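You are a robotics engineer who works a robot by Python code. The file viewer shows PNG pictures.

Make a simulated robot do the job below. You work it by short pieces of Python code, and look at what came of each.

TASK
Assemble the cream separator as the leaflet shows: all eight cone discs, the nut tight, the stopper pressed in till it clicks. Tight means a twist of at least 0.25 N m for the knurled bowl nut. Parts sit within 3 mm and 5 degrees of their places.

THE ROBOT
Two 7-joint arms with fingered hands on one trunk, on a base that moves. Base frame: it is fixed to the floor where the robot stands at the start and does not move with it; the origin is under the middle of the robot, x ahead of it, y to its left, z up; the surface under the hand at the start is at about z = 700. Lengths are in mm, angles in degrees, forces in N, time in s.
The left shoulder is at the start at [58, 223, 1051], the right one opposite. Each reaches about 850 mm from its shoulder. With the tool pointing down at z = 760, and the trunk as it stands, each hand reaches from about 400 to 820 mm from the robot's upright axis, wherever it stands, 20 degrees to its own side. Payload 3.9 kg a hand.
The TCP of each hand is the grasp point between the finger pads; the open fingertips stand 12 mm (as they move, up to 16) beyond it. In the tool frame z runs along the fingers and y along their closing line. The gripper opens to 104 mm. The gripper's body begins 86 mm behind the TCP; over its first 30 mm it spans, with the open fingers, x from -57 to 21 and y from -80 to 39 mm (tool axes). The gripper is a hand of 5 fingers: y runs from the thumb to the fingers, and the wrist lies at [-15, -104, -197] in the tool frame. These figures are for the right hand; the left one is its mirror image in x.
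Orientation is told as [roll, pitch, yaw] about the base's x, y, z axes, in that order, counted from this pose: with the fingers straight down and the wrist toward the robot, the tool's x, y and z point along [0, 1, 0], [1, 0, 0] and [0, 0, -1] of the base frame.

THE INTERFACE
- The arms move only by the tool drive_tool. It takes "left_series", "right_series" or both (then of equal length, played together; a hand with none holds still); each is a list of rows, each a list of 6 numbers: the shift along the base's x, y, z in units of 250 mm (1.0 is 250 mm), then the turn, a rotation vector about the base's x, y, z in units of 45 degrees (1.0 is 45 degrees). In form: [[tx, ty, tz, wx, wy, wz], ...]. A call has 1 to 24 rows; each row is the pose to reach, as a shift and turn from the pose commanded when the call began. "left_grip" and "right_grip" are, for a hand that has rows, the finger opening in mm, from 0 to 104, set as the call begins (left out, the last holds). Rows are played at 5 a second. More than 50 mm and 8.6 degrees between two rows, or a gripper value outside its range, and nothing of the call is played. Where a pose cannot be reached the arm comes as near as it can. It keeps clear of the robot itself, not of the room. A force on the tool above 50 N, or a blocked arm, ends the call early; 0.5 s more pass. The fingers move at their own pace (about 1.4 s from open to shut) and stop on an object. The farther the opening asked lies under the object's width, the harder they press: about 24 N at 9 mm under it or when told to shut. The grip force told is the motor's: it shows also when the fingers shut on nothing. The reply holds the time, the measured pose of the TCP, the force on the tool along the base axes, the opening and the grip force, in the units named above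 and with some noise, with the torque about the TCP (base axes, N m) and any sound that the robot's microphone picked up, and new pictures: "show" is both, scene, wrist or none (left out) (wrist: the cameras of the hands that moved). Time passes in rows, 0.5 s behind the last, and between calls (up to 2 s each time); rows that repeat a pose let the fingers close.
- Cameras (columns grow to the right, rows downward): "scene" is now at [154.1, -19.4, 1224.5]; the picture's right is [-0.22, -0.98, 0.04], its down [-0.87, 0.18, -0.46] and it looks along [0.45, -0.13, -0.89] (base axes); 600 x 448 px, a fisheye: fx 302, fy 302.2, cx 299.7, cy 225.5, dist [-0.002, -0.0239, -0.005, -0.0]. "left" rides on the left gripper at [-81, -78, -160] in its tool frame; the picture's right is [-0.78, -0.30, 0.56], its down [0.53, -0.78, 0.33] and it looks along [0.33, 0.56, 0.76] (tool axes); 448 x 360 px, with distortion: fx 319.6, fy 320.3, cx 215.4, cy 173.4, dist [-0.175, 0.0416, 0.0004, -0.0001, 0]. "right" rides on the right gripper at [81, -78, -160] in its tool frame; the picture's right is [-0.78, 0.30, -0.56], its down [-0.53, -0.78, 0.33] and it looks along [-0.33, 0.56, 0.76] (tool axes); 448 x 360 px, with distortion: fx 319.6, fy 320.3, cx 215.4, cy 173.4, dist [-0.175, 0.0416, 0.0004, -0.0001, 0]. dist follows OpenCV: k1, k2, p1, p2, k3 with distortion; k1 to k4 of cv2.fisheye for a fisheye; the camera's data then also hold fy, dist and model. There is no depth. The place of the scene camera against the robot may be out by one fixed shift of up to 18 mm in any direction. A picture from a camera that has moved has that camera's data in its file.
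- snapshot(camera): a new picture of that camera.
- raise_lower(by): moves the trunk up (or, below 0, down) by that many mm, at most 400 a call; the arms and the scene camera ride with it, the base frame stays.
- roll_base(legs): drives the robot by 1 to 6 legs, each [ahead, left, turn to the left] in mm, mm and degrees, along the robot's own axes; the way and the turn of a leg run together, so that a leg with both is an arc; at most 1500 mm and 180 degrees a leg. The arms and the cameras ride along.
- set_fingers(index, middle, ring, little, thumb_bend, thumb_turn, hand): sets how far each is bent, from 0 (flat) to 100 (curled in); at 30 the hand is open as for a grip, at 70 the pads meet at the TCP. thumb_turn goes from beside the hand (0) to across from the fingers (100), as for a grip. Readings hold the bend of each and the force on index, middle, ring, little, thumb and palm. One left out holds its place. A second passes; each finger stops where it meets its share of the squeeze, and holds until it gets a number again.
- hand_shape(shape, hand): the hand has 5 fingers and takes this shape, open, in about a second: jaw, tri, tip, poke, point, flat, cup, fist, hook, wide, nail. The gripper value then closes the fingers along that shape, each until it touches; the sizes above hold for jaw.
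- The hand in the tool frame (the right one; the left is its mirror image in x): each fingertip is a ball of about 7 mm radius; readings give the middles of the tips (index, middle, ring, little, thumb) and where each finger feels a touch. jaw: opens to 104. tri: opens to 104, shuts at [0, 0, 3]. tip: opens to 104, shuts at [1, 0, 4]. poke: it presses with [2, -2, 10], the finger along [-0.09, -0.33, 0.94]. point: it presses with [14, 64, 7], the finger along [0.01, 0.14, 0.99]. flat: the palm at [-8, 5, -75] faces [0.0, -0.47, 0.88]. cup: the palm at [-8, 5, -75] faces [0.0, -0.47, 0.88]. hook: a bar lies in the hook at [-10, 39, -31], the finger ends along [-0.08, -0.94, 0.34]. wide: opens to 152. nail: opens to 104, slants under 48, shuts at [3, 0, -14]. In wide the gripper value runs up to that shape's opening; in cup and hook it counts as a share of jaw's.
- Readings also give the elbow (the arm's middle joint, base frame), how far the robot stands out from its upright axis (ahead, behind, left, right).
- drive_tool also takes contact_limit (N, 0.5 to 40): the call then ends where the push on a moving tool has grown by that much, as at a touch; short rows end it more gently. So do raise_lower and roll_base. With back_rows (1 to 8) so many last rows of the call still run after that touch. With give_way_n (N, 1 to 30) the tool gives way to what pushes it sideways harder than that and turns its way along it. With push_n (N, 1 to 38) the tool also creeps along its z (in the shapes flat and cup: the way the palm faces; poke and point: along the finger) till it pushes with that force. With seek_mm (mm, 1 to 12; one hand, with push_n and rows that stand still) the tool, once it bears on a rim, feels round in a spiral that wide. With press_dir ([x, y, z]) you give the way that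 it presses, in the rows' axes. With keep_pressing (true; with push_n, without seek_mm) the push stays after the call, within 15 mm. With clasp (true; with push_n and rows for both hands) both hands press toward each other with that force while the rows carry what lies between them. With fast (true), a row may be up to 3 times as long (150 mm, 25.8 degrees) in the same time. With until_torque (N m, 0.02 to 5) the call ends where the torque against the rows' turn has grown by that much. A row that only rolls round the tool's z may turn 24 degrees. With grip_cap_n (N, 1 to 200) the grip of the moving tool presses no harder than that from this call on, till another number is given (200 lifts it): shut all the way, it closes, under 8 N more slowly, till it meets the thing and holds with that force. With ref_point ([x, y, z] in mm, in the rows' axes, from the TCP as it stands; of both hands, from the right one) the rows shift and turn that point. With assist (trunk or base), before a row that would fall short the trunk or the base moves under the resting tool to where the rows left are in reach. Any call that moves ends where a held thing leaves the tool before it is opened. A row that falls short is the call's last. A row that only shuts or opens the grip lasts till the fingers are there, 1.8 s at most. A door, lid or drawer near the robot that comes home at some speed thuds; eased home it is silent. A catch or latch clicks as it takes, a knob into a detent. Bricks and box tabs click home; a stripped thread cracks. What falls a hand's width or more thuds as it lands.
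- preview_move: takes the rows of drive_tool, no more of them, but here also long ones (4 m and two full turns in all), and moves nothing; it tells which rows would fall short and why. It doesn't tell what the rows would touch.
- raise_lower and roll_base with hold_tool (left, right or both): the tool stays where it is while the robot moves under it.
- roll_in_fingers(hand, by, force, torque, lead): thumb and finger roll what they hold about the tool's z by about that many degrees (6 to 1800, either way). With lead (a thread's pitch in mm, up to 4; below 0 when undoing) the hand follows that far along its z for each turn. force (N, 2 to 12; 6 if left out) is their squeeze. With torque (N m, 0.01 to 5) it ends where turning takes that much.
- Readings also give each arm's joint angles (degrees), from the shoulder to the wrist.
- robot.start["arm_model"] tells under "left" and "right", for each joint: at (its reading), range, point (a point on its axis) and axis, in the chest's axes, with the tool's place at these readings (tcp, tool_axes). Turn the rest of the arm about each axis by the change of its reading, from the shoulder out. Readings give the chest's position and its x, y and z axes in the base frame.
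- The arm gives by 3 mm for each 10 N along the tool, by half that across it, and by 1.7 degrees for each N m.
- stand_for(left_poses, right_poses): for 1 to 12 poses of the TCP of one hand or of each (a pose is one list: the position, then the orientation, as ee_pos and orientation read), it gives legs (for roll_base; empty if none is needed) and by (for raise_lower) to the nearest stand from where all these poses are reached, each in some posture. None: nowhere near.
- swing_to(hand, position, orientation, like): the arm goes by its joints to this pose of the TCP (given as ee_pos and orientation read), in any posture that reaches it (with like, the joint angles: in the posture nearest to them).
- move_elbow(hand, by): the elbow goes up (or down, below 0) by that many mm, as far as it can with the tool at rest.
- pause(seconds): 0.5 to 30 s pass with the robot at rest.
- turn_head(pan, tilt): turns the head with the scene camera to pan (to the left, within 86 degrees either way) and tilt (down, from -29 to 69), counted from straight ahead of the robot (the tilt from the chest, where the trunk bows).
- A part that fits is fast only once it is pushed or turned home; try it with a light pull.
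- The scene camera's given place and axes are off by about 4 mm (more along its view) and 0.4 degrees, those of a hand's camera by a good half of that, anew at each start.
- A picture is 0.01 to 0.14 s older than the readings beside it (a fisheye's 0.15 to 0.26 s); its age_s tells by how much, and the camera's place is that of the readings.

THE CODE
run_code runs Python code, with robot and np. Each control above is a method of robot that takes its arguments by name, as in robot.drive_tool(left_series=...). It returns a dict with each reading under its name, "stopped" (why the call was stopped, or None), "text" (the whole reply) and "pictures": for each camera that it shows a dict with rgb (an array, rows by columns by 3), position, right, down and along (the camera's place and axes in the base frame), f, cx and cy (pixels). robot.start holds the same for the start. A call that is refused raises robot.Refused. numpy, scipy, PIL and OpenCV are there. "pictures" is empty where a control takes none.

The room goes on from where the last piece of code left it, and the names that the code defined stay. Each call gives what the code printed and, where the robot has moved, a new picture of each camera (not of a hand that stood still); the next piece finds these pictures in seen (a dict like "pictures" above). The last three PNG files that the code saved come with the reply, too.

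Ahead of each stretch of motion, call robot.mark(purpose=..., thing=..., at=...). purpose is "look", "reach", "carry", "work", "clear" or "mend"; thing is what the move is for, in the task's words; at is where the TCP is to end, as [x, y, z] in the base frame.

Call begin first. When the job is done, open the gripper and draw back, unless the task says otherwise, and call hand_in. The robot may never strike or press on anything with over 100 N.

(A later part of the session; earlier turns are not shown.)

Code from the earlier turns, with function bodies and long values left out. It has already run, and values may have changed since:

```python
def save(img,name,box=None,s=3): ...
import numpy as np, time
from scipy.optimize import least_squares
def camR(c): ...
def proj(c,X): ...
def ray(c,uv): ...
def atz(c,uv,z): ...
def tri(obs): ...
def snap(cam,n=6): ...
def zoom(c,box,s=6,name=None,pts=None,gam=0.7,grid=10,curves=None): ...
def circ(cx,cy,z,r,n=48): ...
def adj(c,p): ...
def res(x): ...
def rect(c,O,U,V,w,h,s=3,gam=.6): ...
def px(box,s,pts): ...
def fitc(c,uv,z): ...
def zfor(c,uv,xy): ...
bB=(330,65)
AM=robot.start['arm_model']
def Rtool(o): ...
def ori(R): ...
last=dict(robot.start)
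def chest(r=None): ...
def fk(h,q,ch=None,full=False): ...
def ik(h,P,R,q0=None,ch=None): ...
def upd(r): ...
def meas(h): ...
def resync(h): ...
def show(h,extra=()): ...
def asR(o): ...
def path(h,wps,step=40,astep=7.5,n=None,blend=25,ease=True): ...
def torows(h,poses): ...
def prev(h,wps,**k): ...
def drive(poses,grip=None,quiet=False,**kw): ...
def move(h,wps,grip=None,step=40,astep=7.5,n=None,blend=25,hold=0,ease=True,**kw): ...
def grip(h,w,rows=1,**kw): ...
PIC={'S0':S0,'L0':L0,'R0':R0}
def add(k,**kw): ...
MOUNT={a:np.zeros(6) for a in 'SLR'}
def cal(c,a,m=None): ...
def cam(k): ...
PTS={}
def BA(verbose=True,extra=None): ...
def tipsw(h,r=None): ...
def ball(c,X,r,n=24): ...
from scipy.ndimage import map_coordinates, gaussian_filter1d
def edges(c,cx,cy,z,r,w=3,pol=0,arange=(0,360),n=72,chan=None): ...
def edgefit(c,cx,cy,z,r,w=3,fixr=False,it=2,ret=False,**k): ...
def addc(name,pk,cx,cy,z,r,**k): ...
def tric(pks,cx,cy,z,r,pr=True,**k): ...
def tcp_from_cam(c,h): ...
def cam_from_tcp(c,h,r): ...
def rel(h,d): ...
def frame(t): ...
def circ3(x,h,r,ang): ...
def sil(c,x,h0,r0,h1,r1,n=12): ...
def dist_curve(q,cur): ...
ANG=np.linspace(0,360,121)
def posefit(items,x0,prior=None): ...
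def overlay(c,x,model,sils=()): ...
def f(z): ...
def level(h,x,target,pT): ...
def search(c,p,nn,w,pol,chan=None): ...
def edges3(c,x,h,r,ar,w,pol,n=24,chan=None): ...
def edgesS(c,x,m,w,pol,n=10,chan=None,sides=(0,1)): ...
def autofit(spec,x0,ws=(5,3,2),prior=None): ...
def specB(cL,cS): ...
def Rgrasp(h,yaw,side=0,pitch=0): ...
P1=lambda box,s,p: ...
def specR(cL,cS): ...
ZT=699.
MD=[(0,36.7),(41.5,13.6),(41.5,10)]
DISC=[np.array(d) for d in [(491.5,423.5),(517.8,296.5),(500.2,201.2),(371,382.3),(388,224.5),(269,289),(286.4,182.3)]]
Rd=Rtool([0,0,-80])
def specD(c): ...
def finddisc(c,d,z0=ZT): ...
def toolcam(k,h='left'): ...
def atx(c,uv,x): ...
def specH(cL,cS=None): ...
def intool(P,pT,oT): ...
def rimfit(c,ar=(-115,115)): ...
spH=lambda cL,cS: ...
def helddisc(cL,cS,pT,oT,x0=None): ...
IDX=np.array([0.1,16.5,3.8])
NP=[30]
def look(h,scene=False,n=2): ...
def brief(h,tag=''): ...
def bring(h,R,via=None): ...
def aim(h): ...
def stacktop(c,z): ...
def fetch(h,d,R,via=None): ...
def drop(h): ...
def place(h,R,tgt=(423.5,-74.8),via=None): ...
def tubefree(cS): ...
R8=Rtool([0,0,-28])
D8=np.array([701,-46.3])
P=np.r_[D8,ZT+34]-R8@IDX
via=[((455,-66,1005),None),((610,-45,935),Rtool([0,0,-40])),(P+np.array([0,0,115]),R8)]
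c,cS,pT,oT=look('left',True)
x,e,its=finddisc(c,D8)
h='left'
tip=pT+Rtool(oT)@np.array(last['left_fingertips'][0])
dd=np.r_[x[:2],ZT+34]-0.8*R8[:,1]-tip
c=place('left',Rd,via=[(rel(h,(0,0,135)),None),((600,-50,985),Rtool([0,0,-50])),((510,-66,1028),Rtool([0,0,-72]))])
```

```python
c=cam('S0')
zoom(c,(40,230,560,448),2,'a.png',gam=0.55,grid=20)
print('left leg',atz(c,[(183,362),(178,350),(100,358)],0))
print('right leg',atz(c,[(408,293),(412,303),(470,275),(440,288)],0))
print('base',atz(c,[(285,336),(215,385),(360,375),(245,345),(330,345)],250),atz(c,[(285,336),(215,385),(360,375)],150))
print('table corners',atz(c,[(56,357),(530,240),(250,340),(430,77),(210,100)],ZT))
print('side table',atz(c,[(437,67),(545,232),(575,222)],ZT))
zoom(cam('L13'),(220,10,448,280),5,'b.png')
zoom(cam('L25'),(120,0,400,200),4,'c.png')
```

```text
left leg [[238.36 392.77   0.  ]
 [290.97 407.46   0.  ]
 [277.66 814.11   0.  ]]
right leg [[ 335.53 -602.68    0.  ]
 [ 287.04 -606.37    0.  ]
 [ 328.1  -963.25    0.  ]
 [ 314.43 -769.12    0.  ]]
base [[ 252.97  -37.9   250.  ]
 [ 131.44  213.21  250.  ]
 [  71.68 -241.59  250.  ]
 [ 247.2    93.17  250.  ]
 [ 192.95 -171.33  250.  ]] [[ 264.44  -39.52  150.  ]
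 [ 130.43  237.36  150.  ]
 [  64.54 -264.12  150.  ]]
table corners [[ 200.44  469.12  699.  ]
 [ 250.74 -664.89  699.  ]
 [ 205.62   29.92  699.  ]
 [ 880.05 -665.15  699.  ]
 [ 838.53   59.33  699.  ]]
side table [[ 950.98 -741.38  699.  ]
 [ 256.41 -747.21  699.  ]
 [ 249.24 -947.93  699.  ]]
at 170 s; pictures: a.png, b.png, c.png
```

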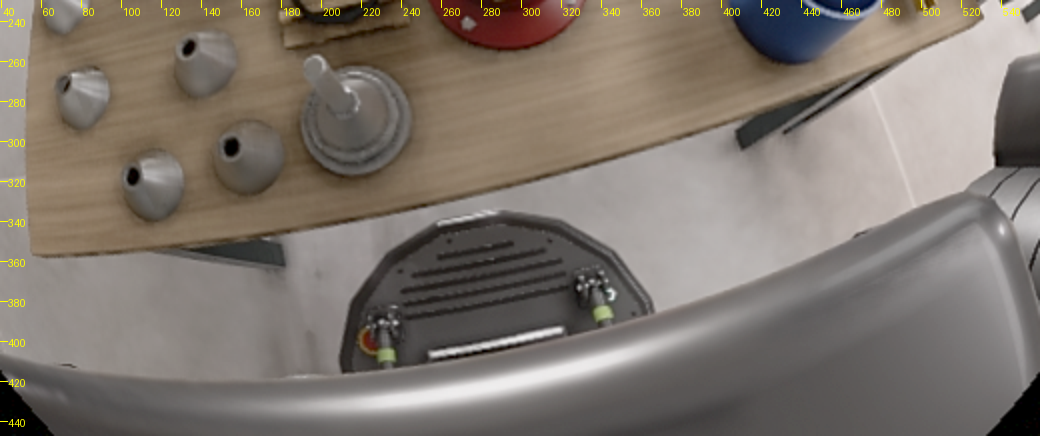

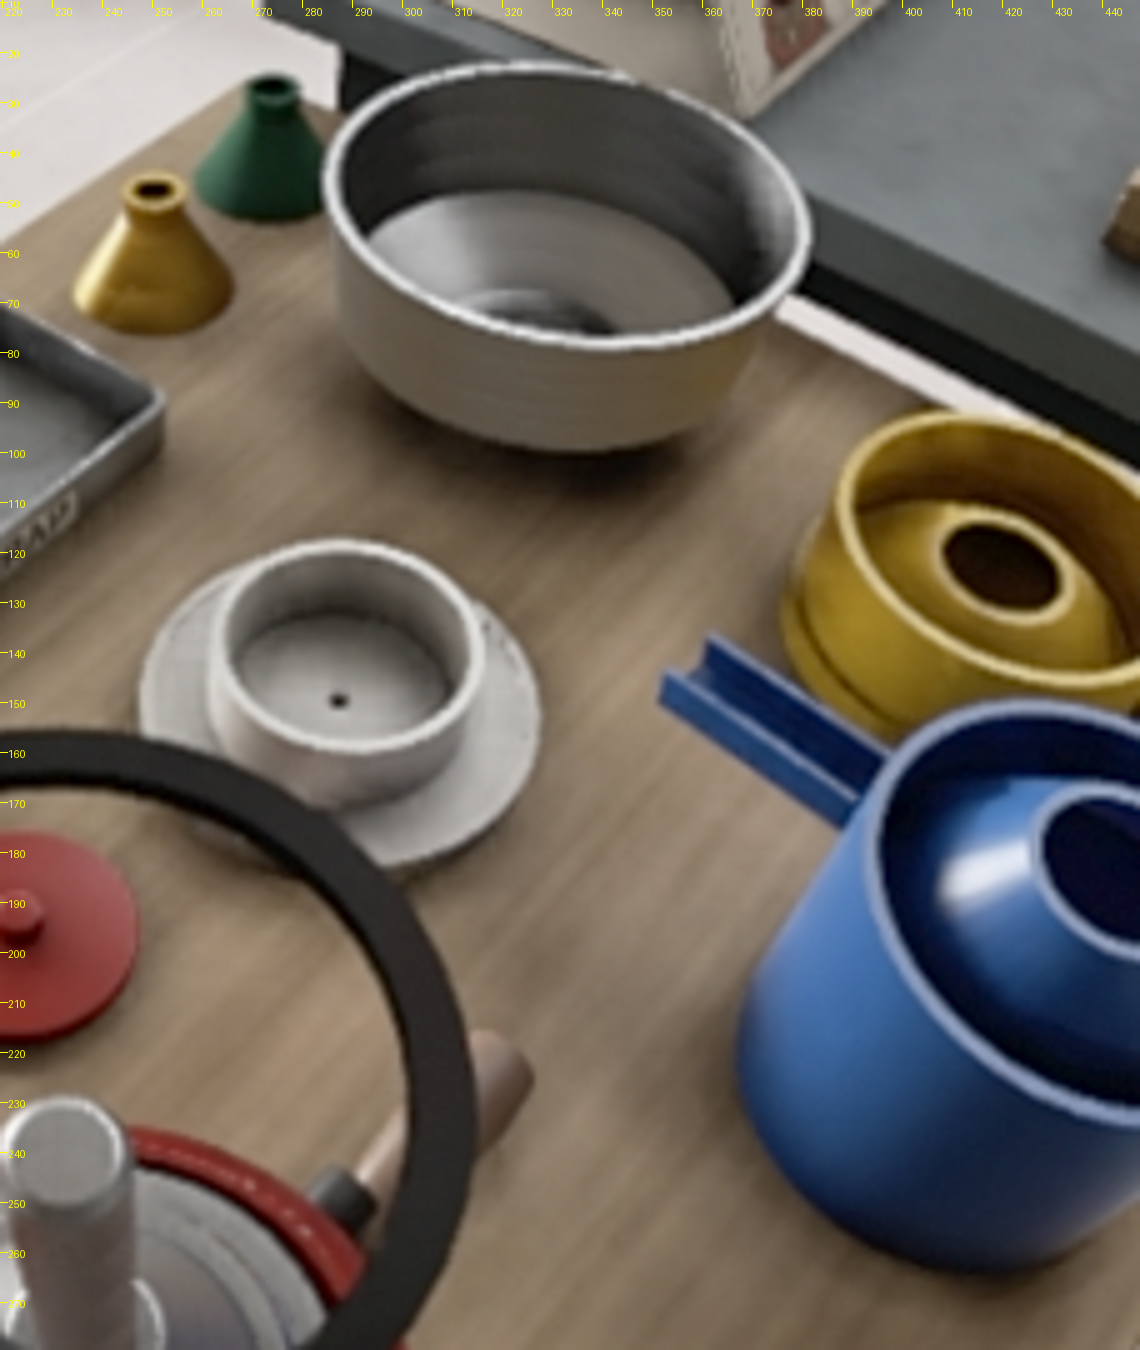

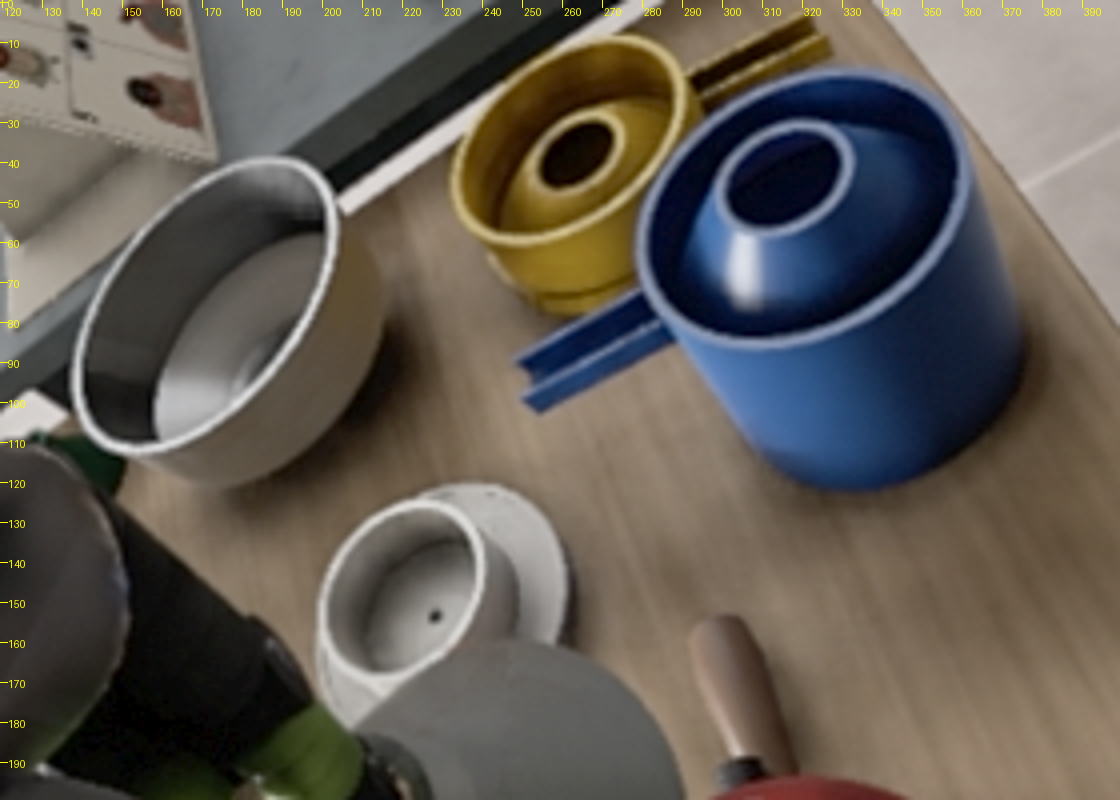

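```python
def multic(obs,x0):
    """one level circle (x,y,z,r) from hand-picked edge points in several views"""
    def f(x): return np.concatenate([dist_curve(q,proj(c,circ3(np.r_[x[:3],0,0],0,x[3],ANG))) for c,q in obs])
    s=least_squares(f,x0,loss='soft_l1',f_scale=0.7);return s.x,round(np.sqrt(np.mean(s.fun**2)),2)
def ridge(pks,x0,w=3,n=48,ar=(0,360)):
    """centre line of a bright rim in several views"""
    x=np.array(x0,float)
    for ww in(w,2):
        obs=[]
        for pk in pks:
            c=cam(pk);img=c['rgb'].astype(float).mean(2);a=np.linspace(*ar,n,endpoint=False);X=np.r_[x[:3],0,0]
            p=proj(c,circ3(X,0,x[3],a));t=proj(c,circ3(X,0,x[3],a+.5))-p;t/=np.linalg.norm(t,axis=1)[:,None];nn=np.c_[t[:,1],-t[:,0]];s=np.arange(-ww-2,ww+2.01,.1);q=[]
            for i in range(n):
                u=p[i]+s[:,None]*nn[i]
                if u.min()<1 or u[:,0].max()>img.shape[1]-2 or u[:,1].max()>img.shape[0]-2: continue
                g=-gaussian_filter1d(map_coordinates(img,[u[:,1],u[:,0]],order=1),9,order=2);j=20+np.argmax(g[20:-20])
                if 20<j<len(s)-21 and g[j]>0.04: q.append(u[j])
            if len(q)>4: obs.append((cam(pk),np.array(q)))
        x,e=multic(obs,x)
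    return x,e,[len(q) for c,q in obs]
cS,c13,c25=cam('S0'),cam('L13'),cam('L25');b13=(220,10);b25=(120,0)
tank,e=multic([(cS,px(bB,6,[(530,170),(600,111),(750,143),(868,242),(909,330),(820,390),(680,341),(573,258)])),(c13,px(b13,5,[(328,180),(400,90),(540,65),(700,110),(806,235),(740,320),(610,344),(420,290)])),(c25,px(b25,4,[(76,370),(130,245),(270,162),(332,225),(280,360),(140,450)]))],[640,-550,790,92])
tank,e,n=ridge(['S0','L13','L25','L5','L2'],tank);print('tank rim',tank,e,n)
blue,e,n=ridge(['S0','L13','L25','L5','L27'],multic([(cS,px(bB,6,[(575,800),(613,709),(700,680),(847,748),(925,910),(877,1015),(800,1041),(654,961)])),(c25,px(b25,4,[(644,245),(710,125),(840,73),(965,165),(900,285),(745,343)]))],[335,-370,825,61])[0]);print('blue rim',blue,e,n)
bin_,e,n=ridge(['S0','L25','L5','L27'],multic([(cS,px(bB,6,[(710,805),(755,758),(845,855),(800,900)])),(c25,px(b25,4,[(720,192),(800,123),(850,163),(770,233)]))],[335,-370,825,25])[0],w=2);print('blue inner',bin_,e,n)
yel,e,n=ridge(['S0','L13','L25','L5','L27'],multic([(cS,px(bB,6,[(790,615),(850,552),(957,589),(1050,740),(1017,808),(970,818)])),(c25,px(b25,4,[(456,180),(520,80),(625,38),(684,100),(620,205),(520,241)]))],[414,-540,755,64])[0]);print('yellow rim',yel,e,n)
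yin,e,n=ridge(['S0','L13','L25','L5'],[*yel[:2],747,22],w=3);print('yellow inner',yin,e,n)
cha,e,n=ridge(['S0','R0','L13','L25','L5','L16'],[562.5,-342,745,42]);print('chamber rim',cha,e,n)
td=tri([(cS,np.array((399.7,80.3))),(c13,px(b13,5,[(154,190)])[0]),(cam('L2'),np.array((65,91.))),(cam('L3'),np.array((23.2,73.)))]);print('topdisc',td)
print('green',tri([(cS,px(bB,6,[(570,78)])[0]),(c13,px(b13,5,[(273,86)])[0])]))
print('topdisc base',fitc(c13,px(b13,5,[(75,290),(100,322),(150,333),(210,315),(234,280)]),ZT),'neck',fitc(c13,px(b13,5,[(123,192),(154,173),(185,190),(154,208)]),td[0][2]))
print('blue spout tip',tri([(c13,px(b13,5,[(662,672)])[0]),(c25,px(b25,4,[(521,400)])[0]),(cS,px(bB,6,[(560,560)])[0])]),tri([(c13,px(b13,5,[(710,633)])[0]),(c25,px(b25,4,[(514,360)])[0]),(cS,px(bB,6,[(611,559)])[0])]))
print('yellow spout tip',tri([(c25,px(b25,4,[(811,17)])[0]),(cS,px(bB,6,[(1069,1003)])[0])]),tri([(c25,px(b25,4,[(826,34)])[0]),(cS,px(bB,6,[(1035,1020)])[0])]))
```

```text
tank rim [ 621.08 -539.66  799.03   90.66] 0.46 [46, 48, 48, 47, 39]
blue rim [ 331.54 -371.55  810.93   63.11] 0.49 [48, 26, 48, 40, 40]
blue inner [ 330.99 -369.27  827.05   24.67] 0.46 [48, 47, 46, 47]
yellow rim [ 414.75 -541.71  757.26   63.82] 0.55 [47, 34, 48, 36, 36]
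yellow inner [ 415.47 -542.11  742.5    25.15] 0.42 [48, 48, 48, 48]
chamber rim [ 564.15 -344.87  743.     44.22] 0.41 [48, 48, 48, 48, 32, 48]
topdisc (array([ 779.9 , -476.46,  754.56]), [array([ 0.4, -0.3]), array([0.8, 0.8]), array([-0.2,  0.5]), array([-0.4,  0.4])])
green (array([ 801.24, -576.71,  752.72]), [array([ 0.2, -0.2]), array([-0.1,  0.4])])
topdisc base [ 789.5 -482.5  699.    36.7    0.6] neck [ 783.  -477.2  754.6   13.3    0.1]
blue spout tip (array([ 467.98, -374.97,  782.74]), [array([0.7, 0.4]), array([-0.8,  0.3]), array([-0.1,  0.2])]) (array([ 465.07, -395.56,  784.94]), [array([0.3, 0.8]), array([-0.8,  0.1]), array([ 0.2, -0. ])])
yellow spout tip (array([ 280.79, -558.63,  728.78]), [array([-0.6, -0.7]), array([-0.6,  0.5])]) (array([ 279.05, -538.59,  728.95]), [array([0.1, 0.1]), array([ 0.1, -0.1])])
at 170 s; pictures: none, as the robot has not moved
```

```python
def best(h,P,R,ch):
    outs=[]
    for q0 in([80,25,-70,100,60,-70,40],[60,50,-50,110,90,-60,-30],[110,15,-85,110,70,-80,90]):
        q,e,a=ik(h,np.array(P,float),R,q0,ch);rg=np.array(AM[h]['range']);outs.append((round(e+a,0),-np.min(np.minimum(q-rg[:,0],rg[:,1]-q)),q))
        if e+a<0.5: break
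    o=min(outs,key=lambda o:o[:2]);return o
cp,cR=chest()
Y=lambda y:Rtool([0,0,y])
POSES=[('topdisc','right',(781,-477,752),Y(0)),('topdisc put','right',(426,-92,1035),Y(45)),('hood','left',(588,-46,811),Y(-30)),('hood put','left',(426,-92,1100),Y(-30)),
('nut','right',(657,-211,712),Y(30)),('nut put','right',(426,-92,968),Y(90)),('nut put2','right',(426,-92,968),Y(-10)),('blue','right',(331.5,-371,795),Y(84)),('blue put','right',(426,-92,1080),Y(3)),
('yellow','right',(415,-542,745),Y(-20)),('yellow put','right',(426,-92,1040),Y(70)),('chamber','right',(564,-345,735),Y(30)),('tankL','left',(621,-449,785),Y(-90)),('tankR','right',(621,-631,785),Y(90)),
('tankL put','left',(426,-1,1120),Y(-90)),('tankR put','right',(426,-183,1120),Y(90)),('stopper','right',(678,-140,818),Y(30)),('stopper put','right',(426,-92,1230),Y(45))]
for bx,by,dz in[(0,-330,0),(0,-330,120),(-40,-330,0)]:
    print('---',bx,by,dz)
    for nm,h,P,R in POSES:
        o=best(h,P,R,(cp+np.array([bx,by,dz]),cR));print('%-12s err %4.0f margin %3.0f'%(nm,o[0],-o[1]),o[2].round(0))
```

```text
--- 0 -330 0
topdisc      err    0 margin  11 [ 88.   0. -66.  13.  55. -48.  16.]
topdisc put  err    0 margin  13 [123. -10. -82.  77.  85. -73.  48.]
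hood         err    0 margin  51 [ 69.  55. -54.  92.  73. -64.  -0.]
hood put     err    0 margin  25 [123.  64. -69. 112. 103. -90.  24.]
nut          err    0 margin  15 [ 80.  -8. -78.  42.  52. -50.  24.]
nut put      err    0 margin  15 [112.  -8. -85.  71. 107. -61. -11.]
nut put2     err    8 margin   0 [123. -23. -90.  72.  77. -95. 103.]
blue         err    0 margin  12 [ 74.  45. -75. 132.  75. -62.  -1.]
blue put     err    0 margin   1 [138. -22. -87.  61.  90. -91.  81.]
yellow       err    0 margin   9 [ 75.  56. -88. 135.  31. -93. 100.]
yellow put   err    0 margin  14 [118.  -9. -77.  72.  95. -69.  16.]
chamber      err    0 margin  48 [ 74.  25. -76.  93.  44. -63.  39.]
tankL        err    0 margin   8 [ 89. -15. -64.  17.  93. -71. -66.]
tankR        err    0 margin  24 [ 84.  33. -62.  37. 104. -91. -89.]
tankL put    err    0 margin   6 [ 125.   61.  -75.   79.  133. -109.  -51.]
tankR put    err    0 margin  24 [120.   1. -67.  71. 111. -82. -12.]
stopper      err    9 margin   0 [ 95. -23. -90.  20.  76. -49.  18.]
stopper put  err    0 margin   1 [144. -22. -72.  34. 102. -87.  22.]
--- 0 -330 120
topdisc      err   22 margin   5 [ 78.  -2. -79.   7.  63. -30.  19.]
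topdisc put  err    0 margin  13 [108. -10. -87.  86.  68. -70.  56.]
hood         err    0 margin  59 [ 60.  52. -60.  85.  69. -48.  -4.]
hood put     err    0 margin  18 [ 97.  71. -60. 126.  90. -79.  26.]
nut          err    8 margin   1 [ 71. -22. -79.   7.  61. -28.   5.]
nut put      err    0 margin  15 [ 92.  -8. -82.  75.  86. -61. -10.]
nut put2     err    9 margin   0 [ 98. -23. -90.  76.  53. -99. 106.]
blue         err    0 margin  22 [ 54.  43. -75. 122.  60. -56. -12.]
blue put     err    0 margin   2 [124. -21. -92.  75.  77. -88.  94.]
yellow       err    0 margin  23 [ 39.  49. -68. 121.   8. -85.  89.]
yellow put   err    0 margin  16 [104.  -7. -83.  82.  80. -63.  21.]
chamber      err    0 margin  43 [ 59.  20. -72.  81.  33. -53.  33.]
tankL        err   13 margin   5 [ 81. -18. -93.   7. 124. -57. -80.]
tankR        err    2 margin   5 [  80.   20.  -70.    7.  111.  -84. -111.]
tankL put    err    0 margin  18 [104.  71. -69.  93. 127. -97. -57.]
tankR put    err    0 margin  29 [107.   6. -72.  86. 101. -72.  -8.]
stopper      err   22 margin   0 [ 82. -23. -90.  18.  66. -36.  20.]
stopper put  err    0 margin  11 [131. -12. -78.  67.  93. -77.  41.]
--- -40 -330 0
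topdisc      err   26 margin   5 [ 89.  -2. -76.   7.  65. -38.  15.]
topdisc put  err    0 margin  11 [121. -12. -82.  69.  85. -72.  40.]
hood         err    0 margin  54 [ 76.  50. -60.  81.  76. -61.  -5.]
hood put     err    0 margin  24 [118.  59. -66. 105.  98. -91.  21.]
nut          err    4 margin   1 [ 84. -22. -75.   7.  67. -40.   0.]
nut put      err    0 margin  12 [108. -11. -78.  60. 103. -67. -19.]
nut put2     err    9 margin   0 [120. -23. -90.  65.  74. -93.  97.]
blue         err    0 margin  20 [ 75.  43. -74. 124.  79. -62.  -8.]
blue put     err    2 margin   0 [136. -23. -90.  55.  90. -88.  75.]
yellow       err    0 margin  17 [ 77.  54. -87. 127.  33. -89.  96.]
yellow put   err    0 margin  12 [117. -11. -77.  63.  97. -69.   7.]
chamber      err    0 margin  44 [ 75.  21. -75.  83.  48. -60.  32.]
tankL        err   19 margin   5 [ 92. -18. -84.   7. 116. -65. -74.]
tankR        err    9 margin   5 [  92.   20.  -70.    7.  107.  -91. -104.]
tankL put    err    0 margin   6 [ 125.   55.  -79.   69.  130. -109.  -56.]
tankR put    err    0 margin  21 [120.  -2. -68.  60. 111. -84. -20.]
stopper      err   30 margin   0 [ 94. -23. -90.  16.  78. -42.  14.]
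stopper put  err    7 margin   0 [147. -23. -90.  28. 120. -80.  14.]
at 170 s; pictures: none, as the robot has not moved
```

```python
POSES=[('topdisc','right',(781,-477,752),Y(0)),('topdisc put','right',(426,-92,1035),Y(45)),('hood','left',(588,-46,811),Y(-30)),('hood put','left',(426,-92,1100),Y(-30)),
('nut','left',(657,-211,712),Y(-20)),('nut put','left',(426,-92,968),Y(30)),('nut put2','left',(426,-92,968),Y(-100)),('blue','right',(331.5,-371,795),Y(105)),('blue put','right',(426,-92,1080),Y(24)),
('yellow','right',(415,-542,745),Y(-20)),('yellow b','right',(415,-542,745),Y(30)),('yellow put b','right',(426,-92,1040),Y(120)),('chamber','right',(564,-345,735),Y(30)),('tankL','left',(621,-449,785),Y(-90)),('tankR','right',(621,-631,785),Y(90)),
('tankL put','left',(426,-1,1120),Y(-90)),('tankR put','right',(426,-183,1120),Y(90)),('stopper','left',(678,-140,818),Y(-20)),('stopper put','left',(426,-92,1230),Y(-45))]
for bx,by,dz in[(30,-310,0),(30,-310,60)]:
    print('---',bx,by,dz)
    for nm,h,P,R in POSES:
        o=best(h,P,R,(cp+np.array([bx,by,dz]),cR));print('%-12s err %4.0f margin %3.0f'%(nm,o[0],-o[1]),o[2].round(0))
print(last['stands out'],last['left_elbow'],last['right_elbow'],last['robot x, y, heading'],last['trunk travel left (down, up)'])
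```

```text
--- 30 -310 0
topdisc      err    0 margin  39 [ 83.  16. -70.  44.  49. -56.  31.]
topdisc put  err    0 margin  16 [125.  -7. -81.  87.  85. -74.  54.]
hood         err    0 margin  43 [ 63.  56. -49. 101.  69. -66.   6.]
hood put     err    0 margin  24 [125.  64. -68. 118. 104. -91.  31.]
nut          err    0 margin  52 [ 71.  29. -71.  82.  45. -59.  34.]
nut put      err    0 margin   7 [ 134.   54. -100.  137.   82. -101.  108.]
nut put2     err    0 margin  27 [ 96.  63. -65. 109. 125. -88. -48.]
blue         err    0 margin  13 [ 74.  47. -74. 131.  91. -65. -27.]
blue put     err    0 margin  11 [135. -12. -83.  79.  89. -83.  71.]
yellow       err    0 margin   3 [ 69.  62. -85. 141.  27. -93.  99.]
yellow b     err    0 margin   9 [ 52.  77. -64. 135.  47. -51.  36.]
yellow put b err    0 margin  10 [113. -13. -71.  58. 119. -83. -43.]
chamber      err    0 margin  42 [ 72.  30. -76. 102.  43. -65.  42.]
tankL        err    0 margin  15 [ 86.  -8. -71.  37.  94. -67. -53.]
tankR        err    0 margin  26 [ 81.  42. -63.  50. 108. -89. -85.]
tankL put    err    0 margin   8 [ 123.   64.  -71.   88.  134. -107.  -44.]
tankR put    err    0 margin  28 [118.   5. -64.  81. 110. -83.  -5.]
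stopper      err    0 margin  51 [ 82.  37. -69.  83.  61. -64.  24.]
stopper put  err    0 margin  12 [ 136.   50.  -64.   90.  115. -103.   12.]
--- 30 -310 60
topdisc      err    0 margin  33 [ 78.  12. -68.  35.  47. -48.  29.]
topdisc put  err    0 margin  17 [118.  -6. -85.  92.  77. -72.  59.]
hood         err    0 margin  46 [ 66.  58. -63.  98.  68. -53.   7.]
hood put     err    0 margin  18 [112.  68. -63. 126.  98. -86.  32.]
nut          err    0 margin  49 [ 64.  26. -69.  76.  40. -53.  32.]
nut put      err    0 margin   3 [ 125.   54. -103.  141.   71.  -99.  113.]
nut put2     err    0 margin  32 [ 86.  65. -64. 112. 120. -83. -52.]
blue         err    0 margin  17 [ 64.  46. -75. 127.  83. -63. -32.]
blue put     err    0 margin  12 [129. -11. -86.  86.  83. -81.  77.]
yellow       err    0 margin   9 [ 49.  59. -75. 135.  15. -89.  95.]
yellow b     err    0 margin  15 [ 42.  73. -64. 129.  37. -45.  38.]
yellow put b err    0 margin  12 [106. -11. -74.  64. 115. -79. -43.]
chamber      err    0 margin  47 [ 63.  28. -73.  97.  36. -61.  39.]
tankL        err    0 margin  12 [ 81. -11. -70.  30.  92. -64. -60.]
tankR        err    0 margin  29 [ 75.  39. -59.  44. 103. -86. -91.]
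tankL put    err    0 margin  14 [ 113.   70.  -68.   96.  132. -101.  -47.]
tankR put    err    0 margin  31 [113.   8. -69.  89. 107. -76.  -4.]
stopper      err    0 margin  56 [ 75.  36. -68.  81.  56. -59.  24.]
stopper put  err    0 margin  15 [ 124.   55.  -56.  102.  111. -100.   15.]
[490.0, 424.0, 367.0, 525.0] [376.1, 299.8, 1055.8] [285.3, -447.6, 1129.2] [-2.3, -0.8, -0.0] [-175.0, 217.0]
at 170 s; pictures: none, as the robot has not moved
```

```python
robot.mark(purpose='clear',thing='cone disc',at=[540,255,960])
move('left',[(rel('left',(0,25,18)),None),((540,255,960),Y(-40))],step=44,blend=20,grip=70)
robot.mark(purpose='look',thing='floor on the right',at=[540,255,960])
r=upd(robot.turn_head(pan=-75,tilt=50))
zoom(r['pictures']['scene'],(0,0,600,448),2,'a.png',grid=0)
```

```text
left t 173.5 pos [542.2, 255.4, 960.1] ori [0.3, 0.1, -40.1] F [-0.5, 0.3, 0.6] T [-0.04, 0.04, -0.01] w 68.3 gf 0.1 ff [0.1, 0.1, 0.1, 0.0, 0.0, 0.1] | stopped: None
   > left joints allow a turn about the tool's z of: [120.0, -190.0]
at 175 s; pictures: scene, left, a.png
```

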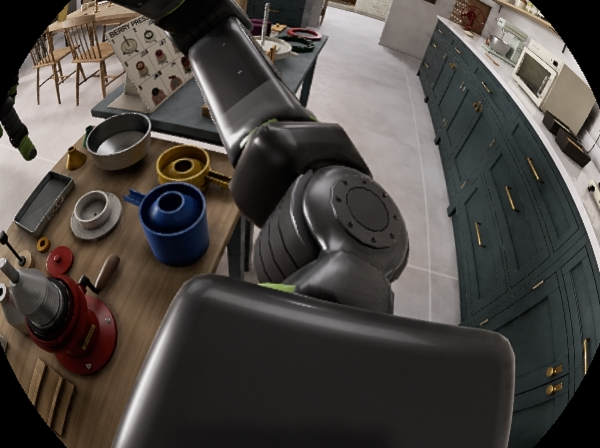

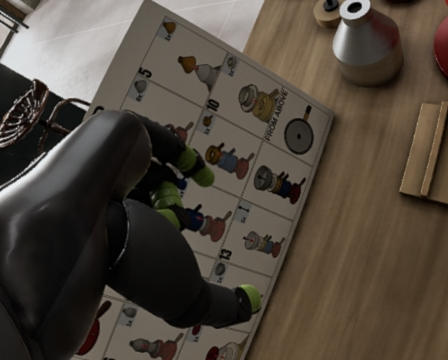

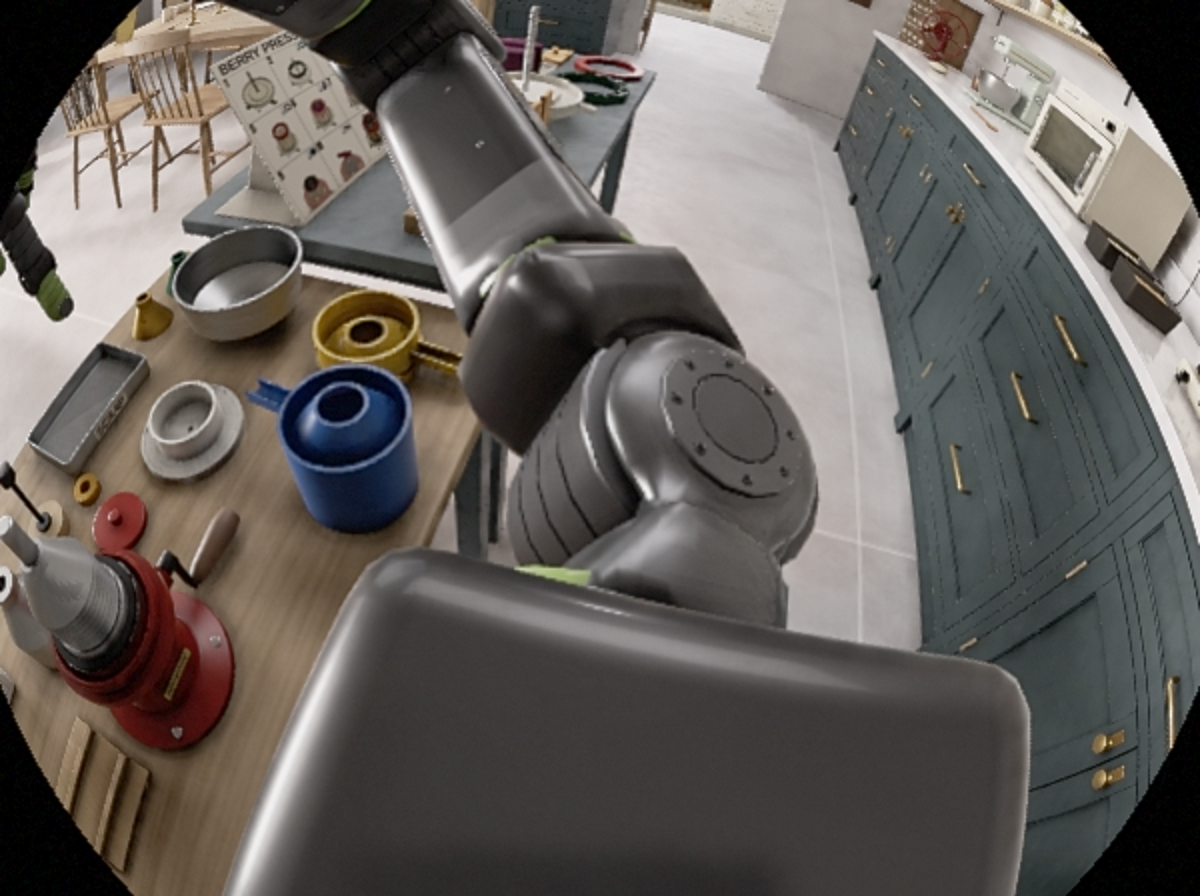

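```python
PIC['Sr']=r['pictures']['scene'];PIC['Lleaf']=snap('left',3)
robot.mark(purpose='reach',thing='yellow top disc',at=[427,-491,1097])
upd(robot.turn_head(pan=6,tilt=50))
r=upd(robot.roll_base(legs=[[32,-310,0]]))
print(r['text'])
resync('left');resync('right')
PIC['T0']=snap('scene',6)
zoom(PIC['T0'],(0,0,600,448),2,'a.png',grid=20)
zoom(PIC['Lleaf'],(90,0,350,360),4,'b.png',grid=0,gam=0.6)
```

```text
time: 179.8
left_ee_pos: [572.6, -59.8, 961.4]
left_orientation: [0.2, 0.2, -39.9]
left_force: [0.0, -0.4, -0.8]
left_wrist_torque: [0.02, 0.01, -0.05]
left_grip_width: 68.3
left_finger_force: 0.0
left_shape: tip
left_bend: [43.0, 93.0, 95.0, 96.0, 44.0, 100.0]
left_finger forces: [0.1, 0.0, 0.0, 0.0, 0.1, 0.1]
left_fingertips: [[0.4, 42.2, 4.7], [9.3, -2.9, -46.7], [24.8, -9.4, -56.5], [36.1, -7.4, -62.4], [0.0, -43.0, 3.2]]
left_joint angles: [90.5, 57.8, -57.0, 99.0, 89.0, -78.6, -0.6]
left_elbow: [278.8, 175.4, 1031.0]
right_ee_pos: [431.5, -492.8, 1097.4]
right_orientation: [0.1, 0.2, 0.3]
right_force: [0.0, -0.5, -0.2]
right_wrist_torque: [0.04, 0.01, -0.01]
right_grip_width: 103.5
right_finger_force: 0.0
right_shape: jaw
right_bend: [30.0, 30.0, 30.0, 30.0, 30.0, 97.0]
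right_finger forces: [0.0, 0.1, 0.1, 0.0, 0.0, 0.0]
right_fingertips: [[5.7, 57.8, 2.3], [-11.7, 59.2, 3.5], [-28.1, 58.4, 0.7], [-44.0, 57.0, -18.9], [0.0, -59.5, 2.1]]
right_joint angles: [115.9, 46.1, -53.4, 122.2, 88.8, -115.4, 71.3]
right_elbow: [315.4, -761.0, 1128.1]
trunk travel left (down, up): [-174.0, 217.0]
robot x, y, heading: [34.1, -315.8, 0.0]
stands out: [599.0, 424.0, 568.0, 524.0]
chest position: [52.8, -315.3, 1056.2]
chest axes: [[0.9855, 0.0038, -0.1699], [-0.0039, 1.0, 0.0001], [0.1699, 0.0005, 0.9855]]
head pan, tilt: [6.0, 50.1]
at 180 s; pictures: scene, right, left, a.png, b.png
```

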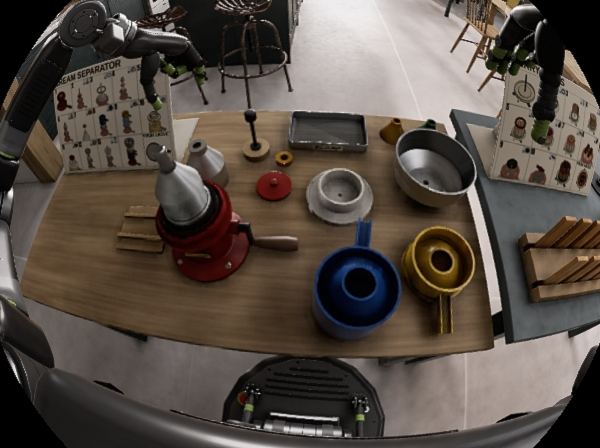

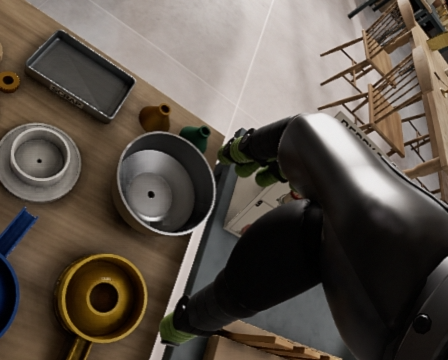

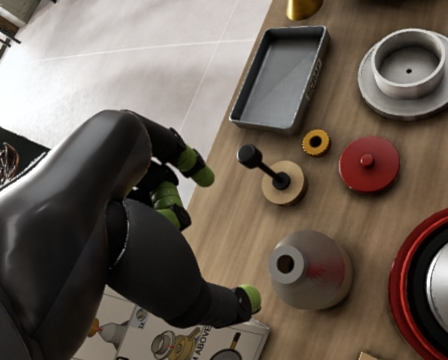

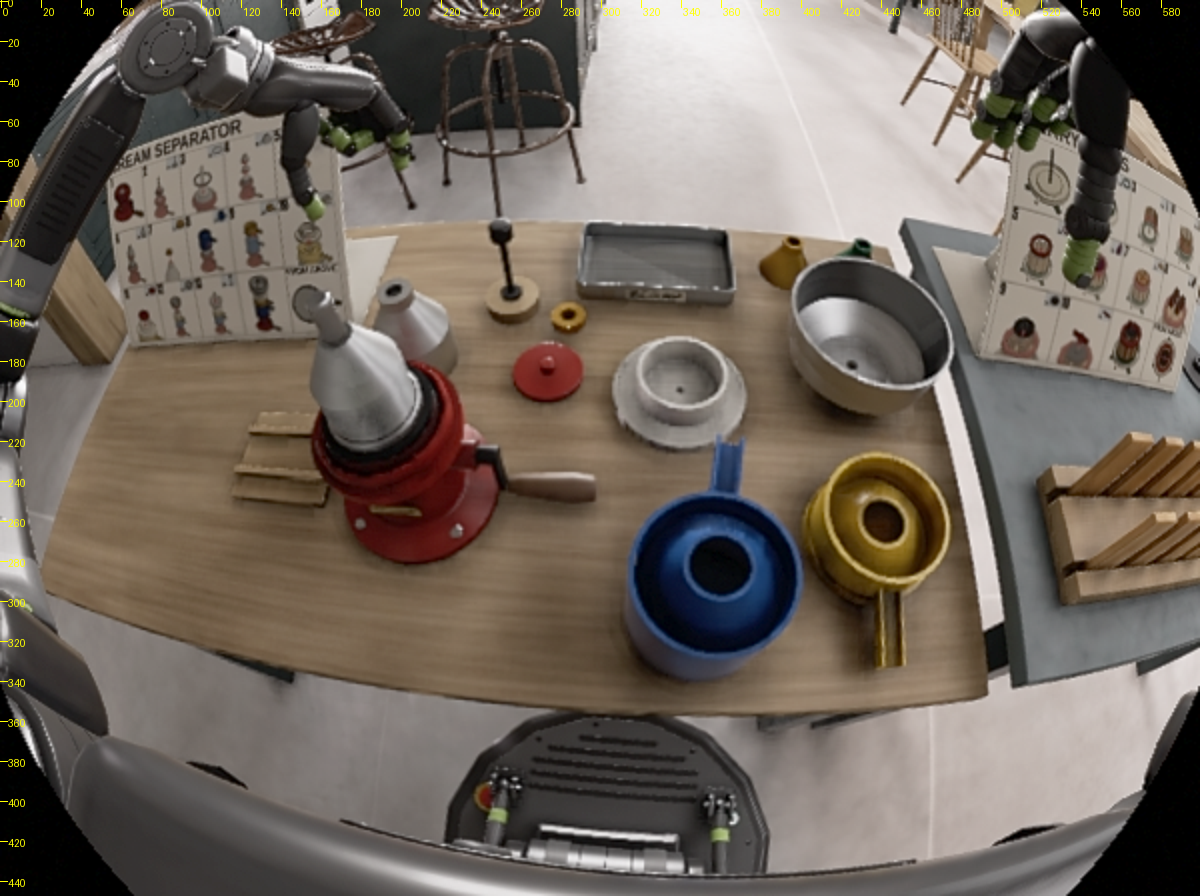

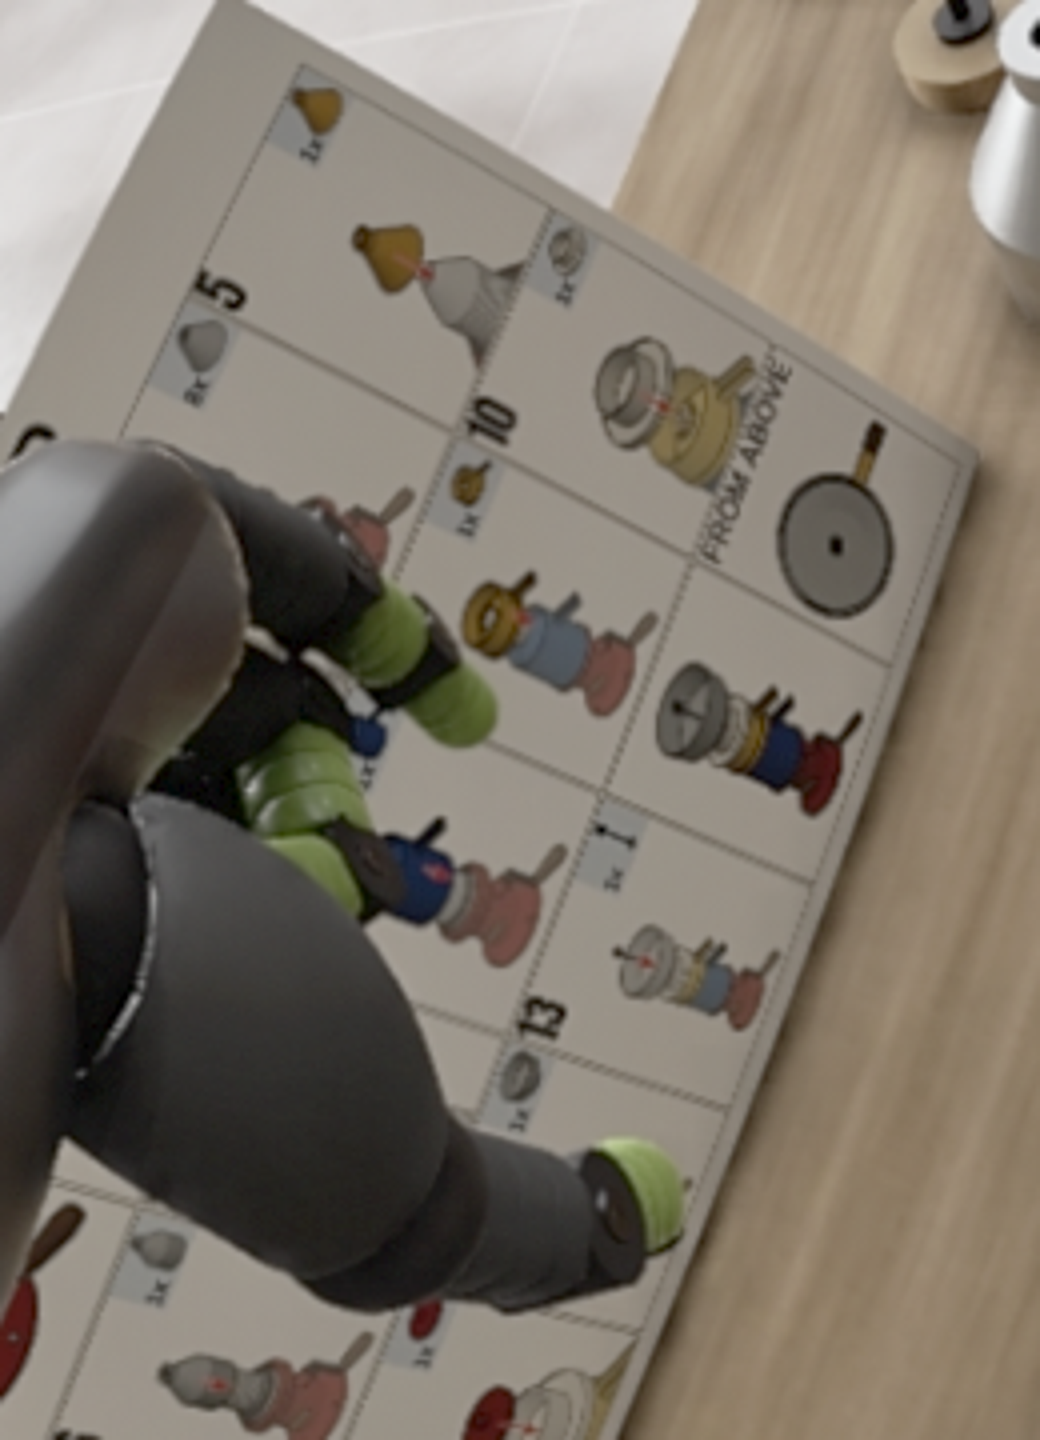

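```python
MOUNT['T']=MOUNT['S'].copy()
PIC['R60']=snap('right',4);PIC['L60']=snap('left',4);NP[0]=60
for k in('hood','nut','float','stoptop','stopbase','chamb','bolt','bolt2','topdisc'):
    print(k,[ (pk,proj(cam(pk),PTS[k])[0].round(1)) for pk in('T0','R60','L60')])
KN=[PTS[k] for k in('hood','nut','float','stoptop','stopbase','chamb','bolt','bolt2')]+[td[0],[426.3,-92.1,973.4]]
cv=lambda c:[proj(c,circ(*x[:3],x[3])) for x in(tank,blue,bin_,yel,yin,cha)]
c=cam('T0');zoom(c,(140,100,490,345),4,'a.png',pts=proj(c,KN),curves=cv(c))
c=cam('R60');zoom(c,(0,60,230,360),4,'b.png',pts=proj(c,KN),curves=cv(c))
c=cam('L60');zoom(c,(220,0,448,330),4,'c.png',pts=proj(c,KN),curves=cv(c))
```

```text
hood [('T0', array([194.7, 144. ])), ('R60', array([-131.9,   -6. ])), ('L60', array([285.3, 263.3]))]
nut [('T0', array([281.9, 155.7])), ('R60', array([ 8.6, 78.3])), ('L60', array([315.1, 141.3]))]
float [('T0', array([271.2, 180. ])), ('R60', array([-27.6, 102.4])), ('L60', array([365.8, 159.6]))]
stoptop [('T0', array([247. , 111.7])), ('R60', array([-16.7,   2.3])), ('L60', array([246.3, 153.6]))]
stopbase [('T0', array([253.5, 144.8])), ('R60', array([-16.,  45.])), ('L60', array([280.8, 180.6]))]
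chamb [('T0', array([337. , 193.1])), ('R60', array([ 38.9, 159.2])), ('L60', array([409.5,  70.2]))]
bolt [('T0', array([225.5, 264.2])), ('R60', array([-175.4,  181.7])), ('L60', array([535.8, 261.4]))]
bolt2 [('T0', array([178.4, 260.1])), ('R60', array([-352.1,  134.9])), ('L60', array([508.6, 360.7]))]
topdisc [('T0', array([393.2, 119.9])), ('R60', array([162.9, 107.8])), ('L60', array([295.3, -14.3]))]
at 180 s; pictures: a.png, b.png, c.png
```

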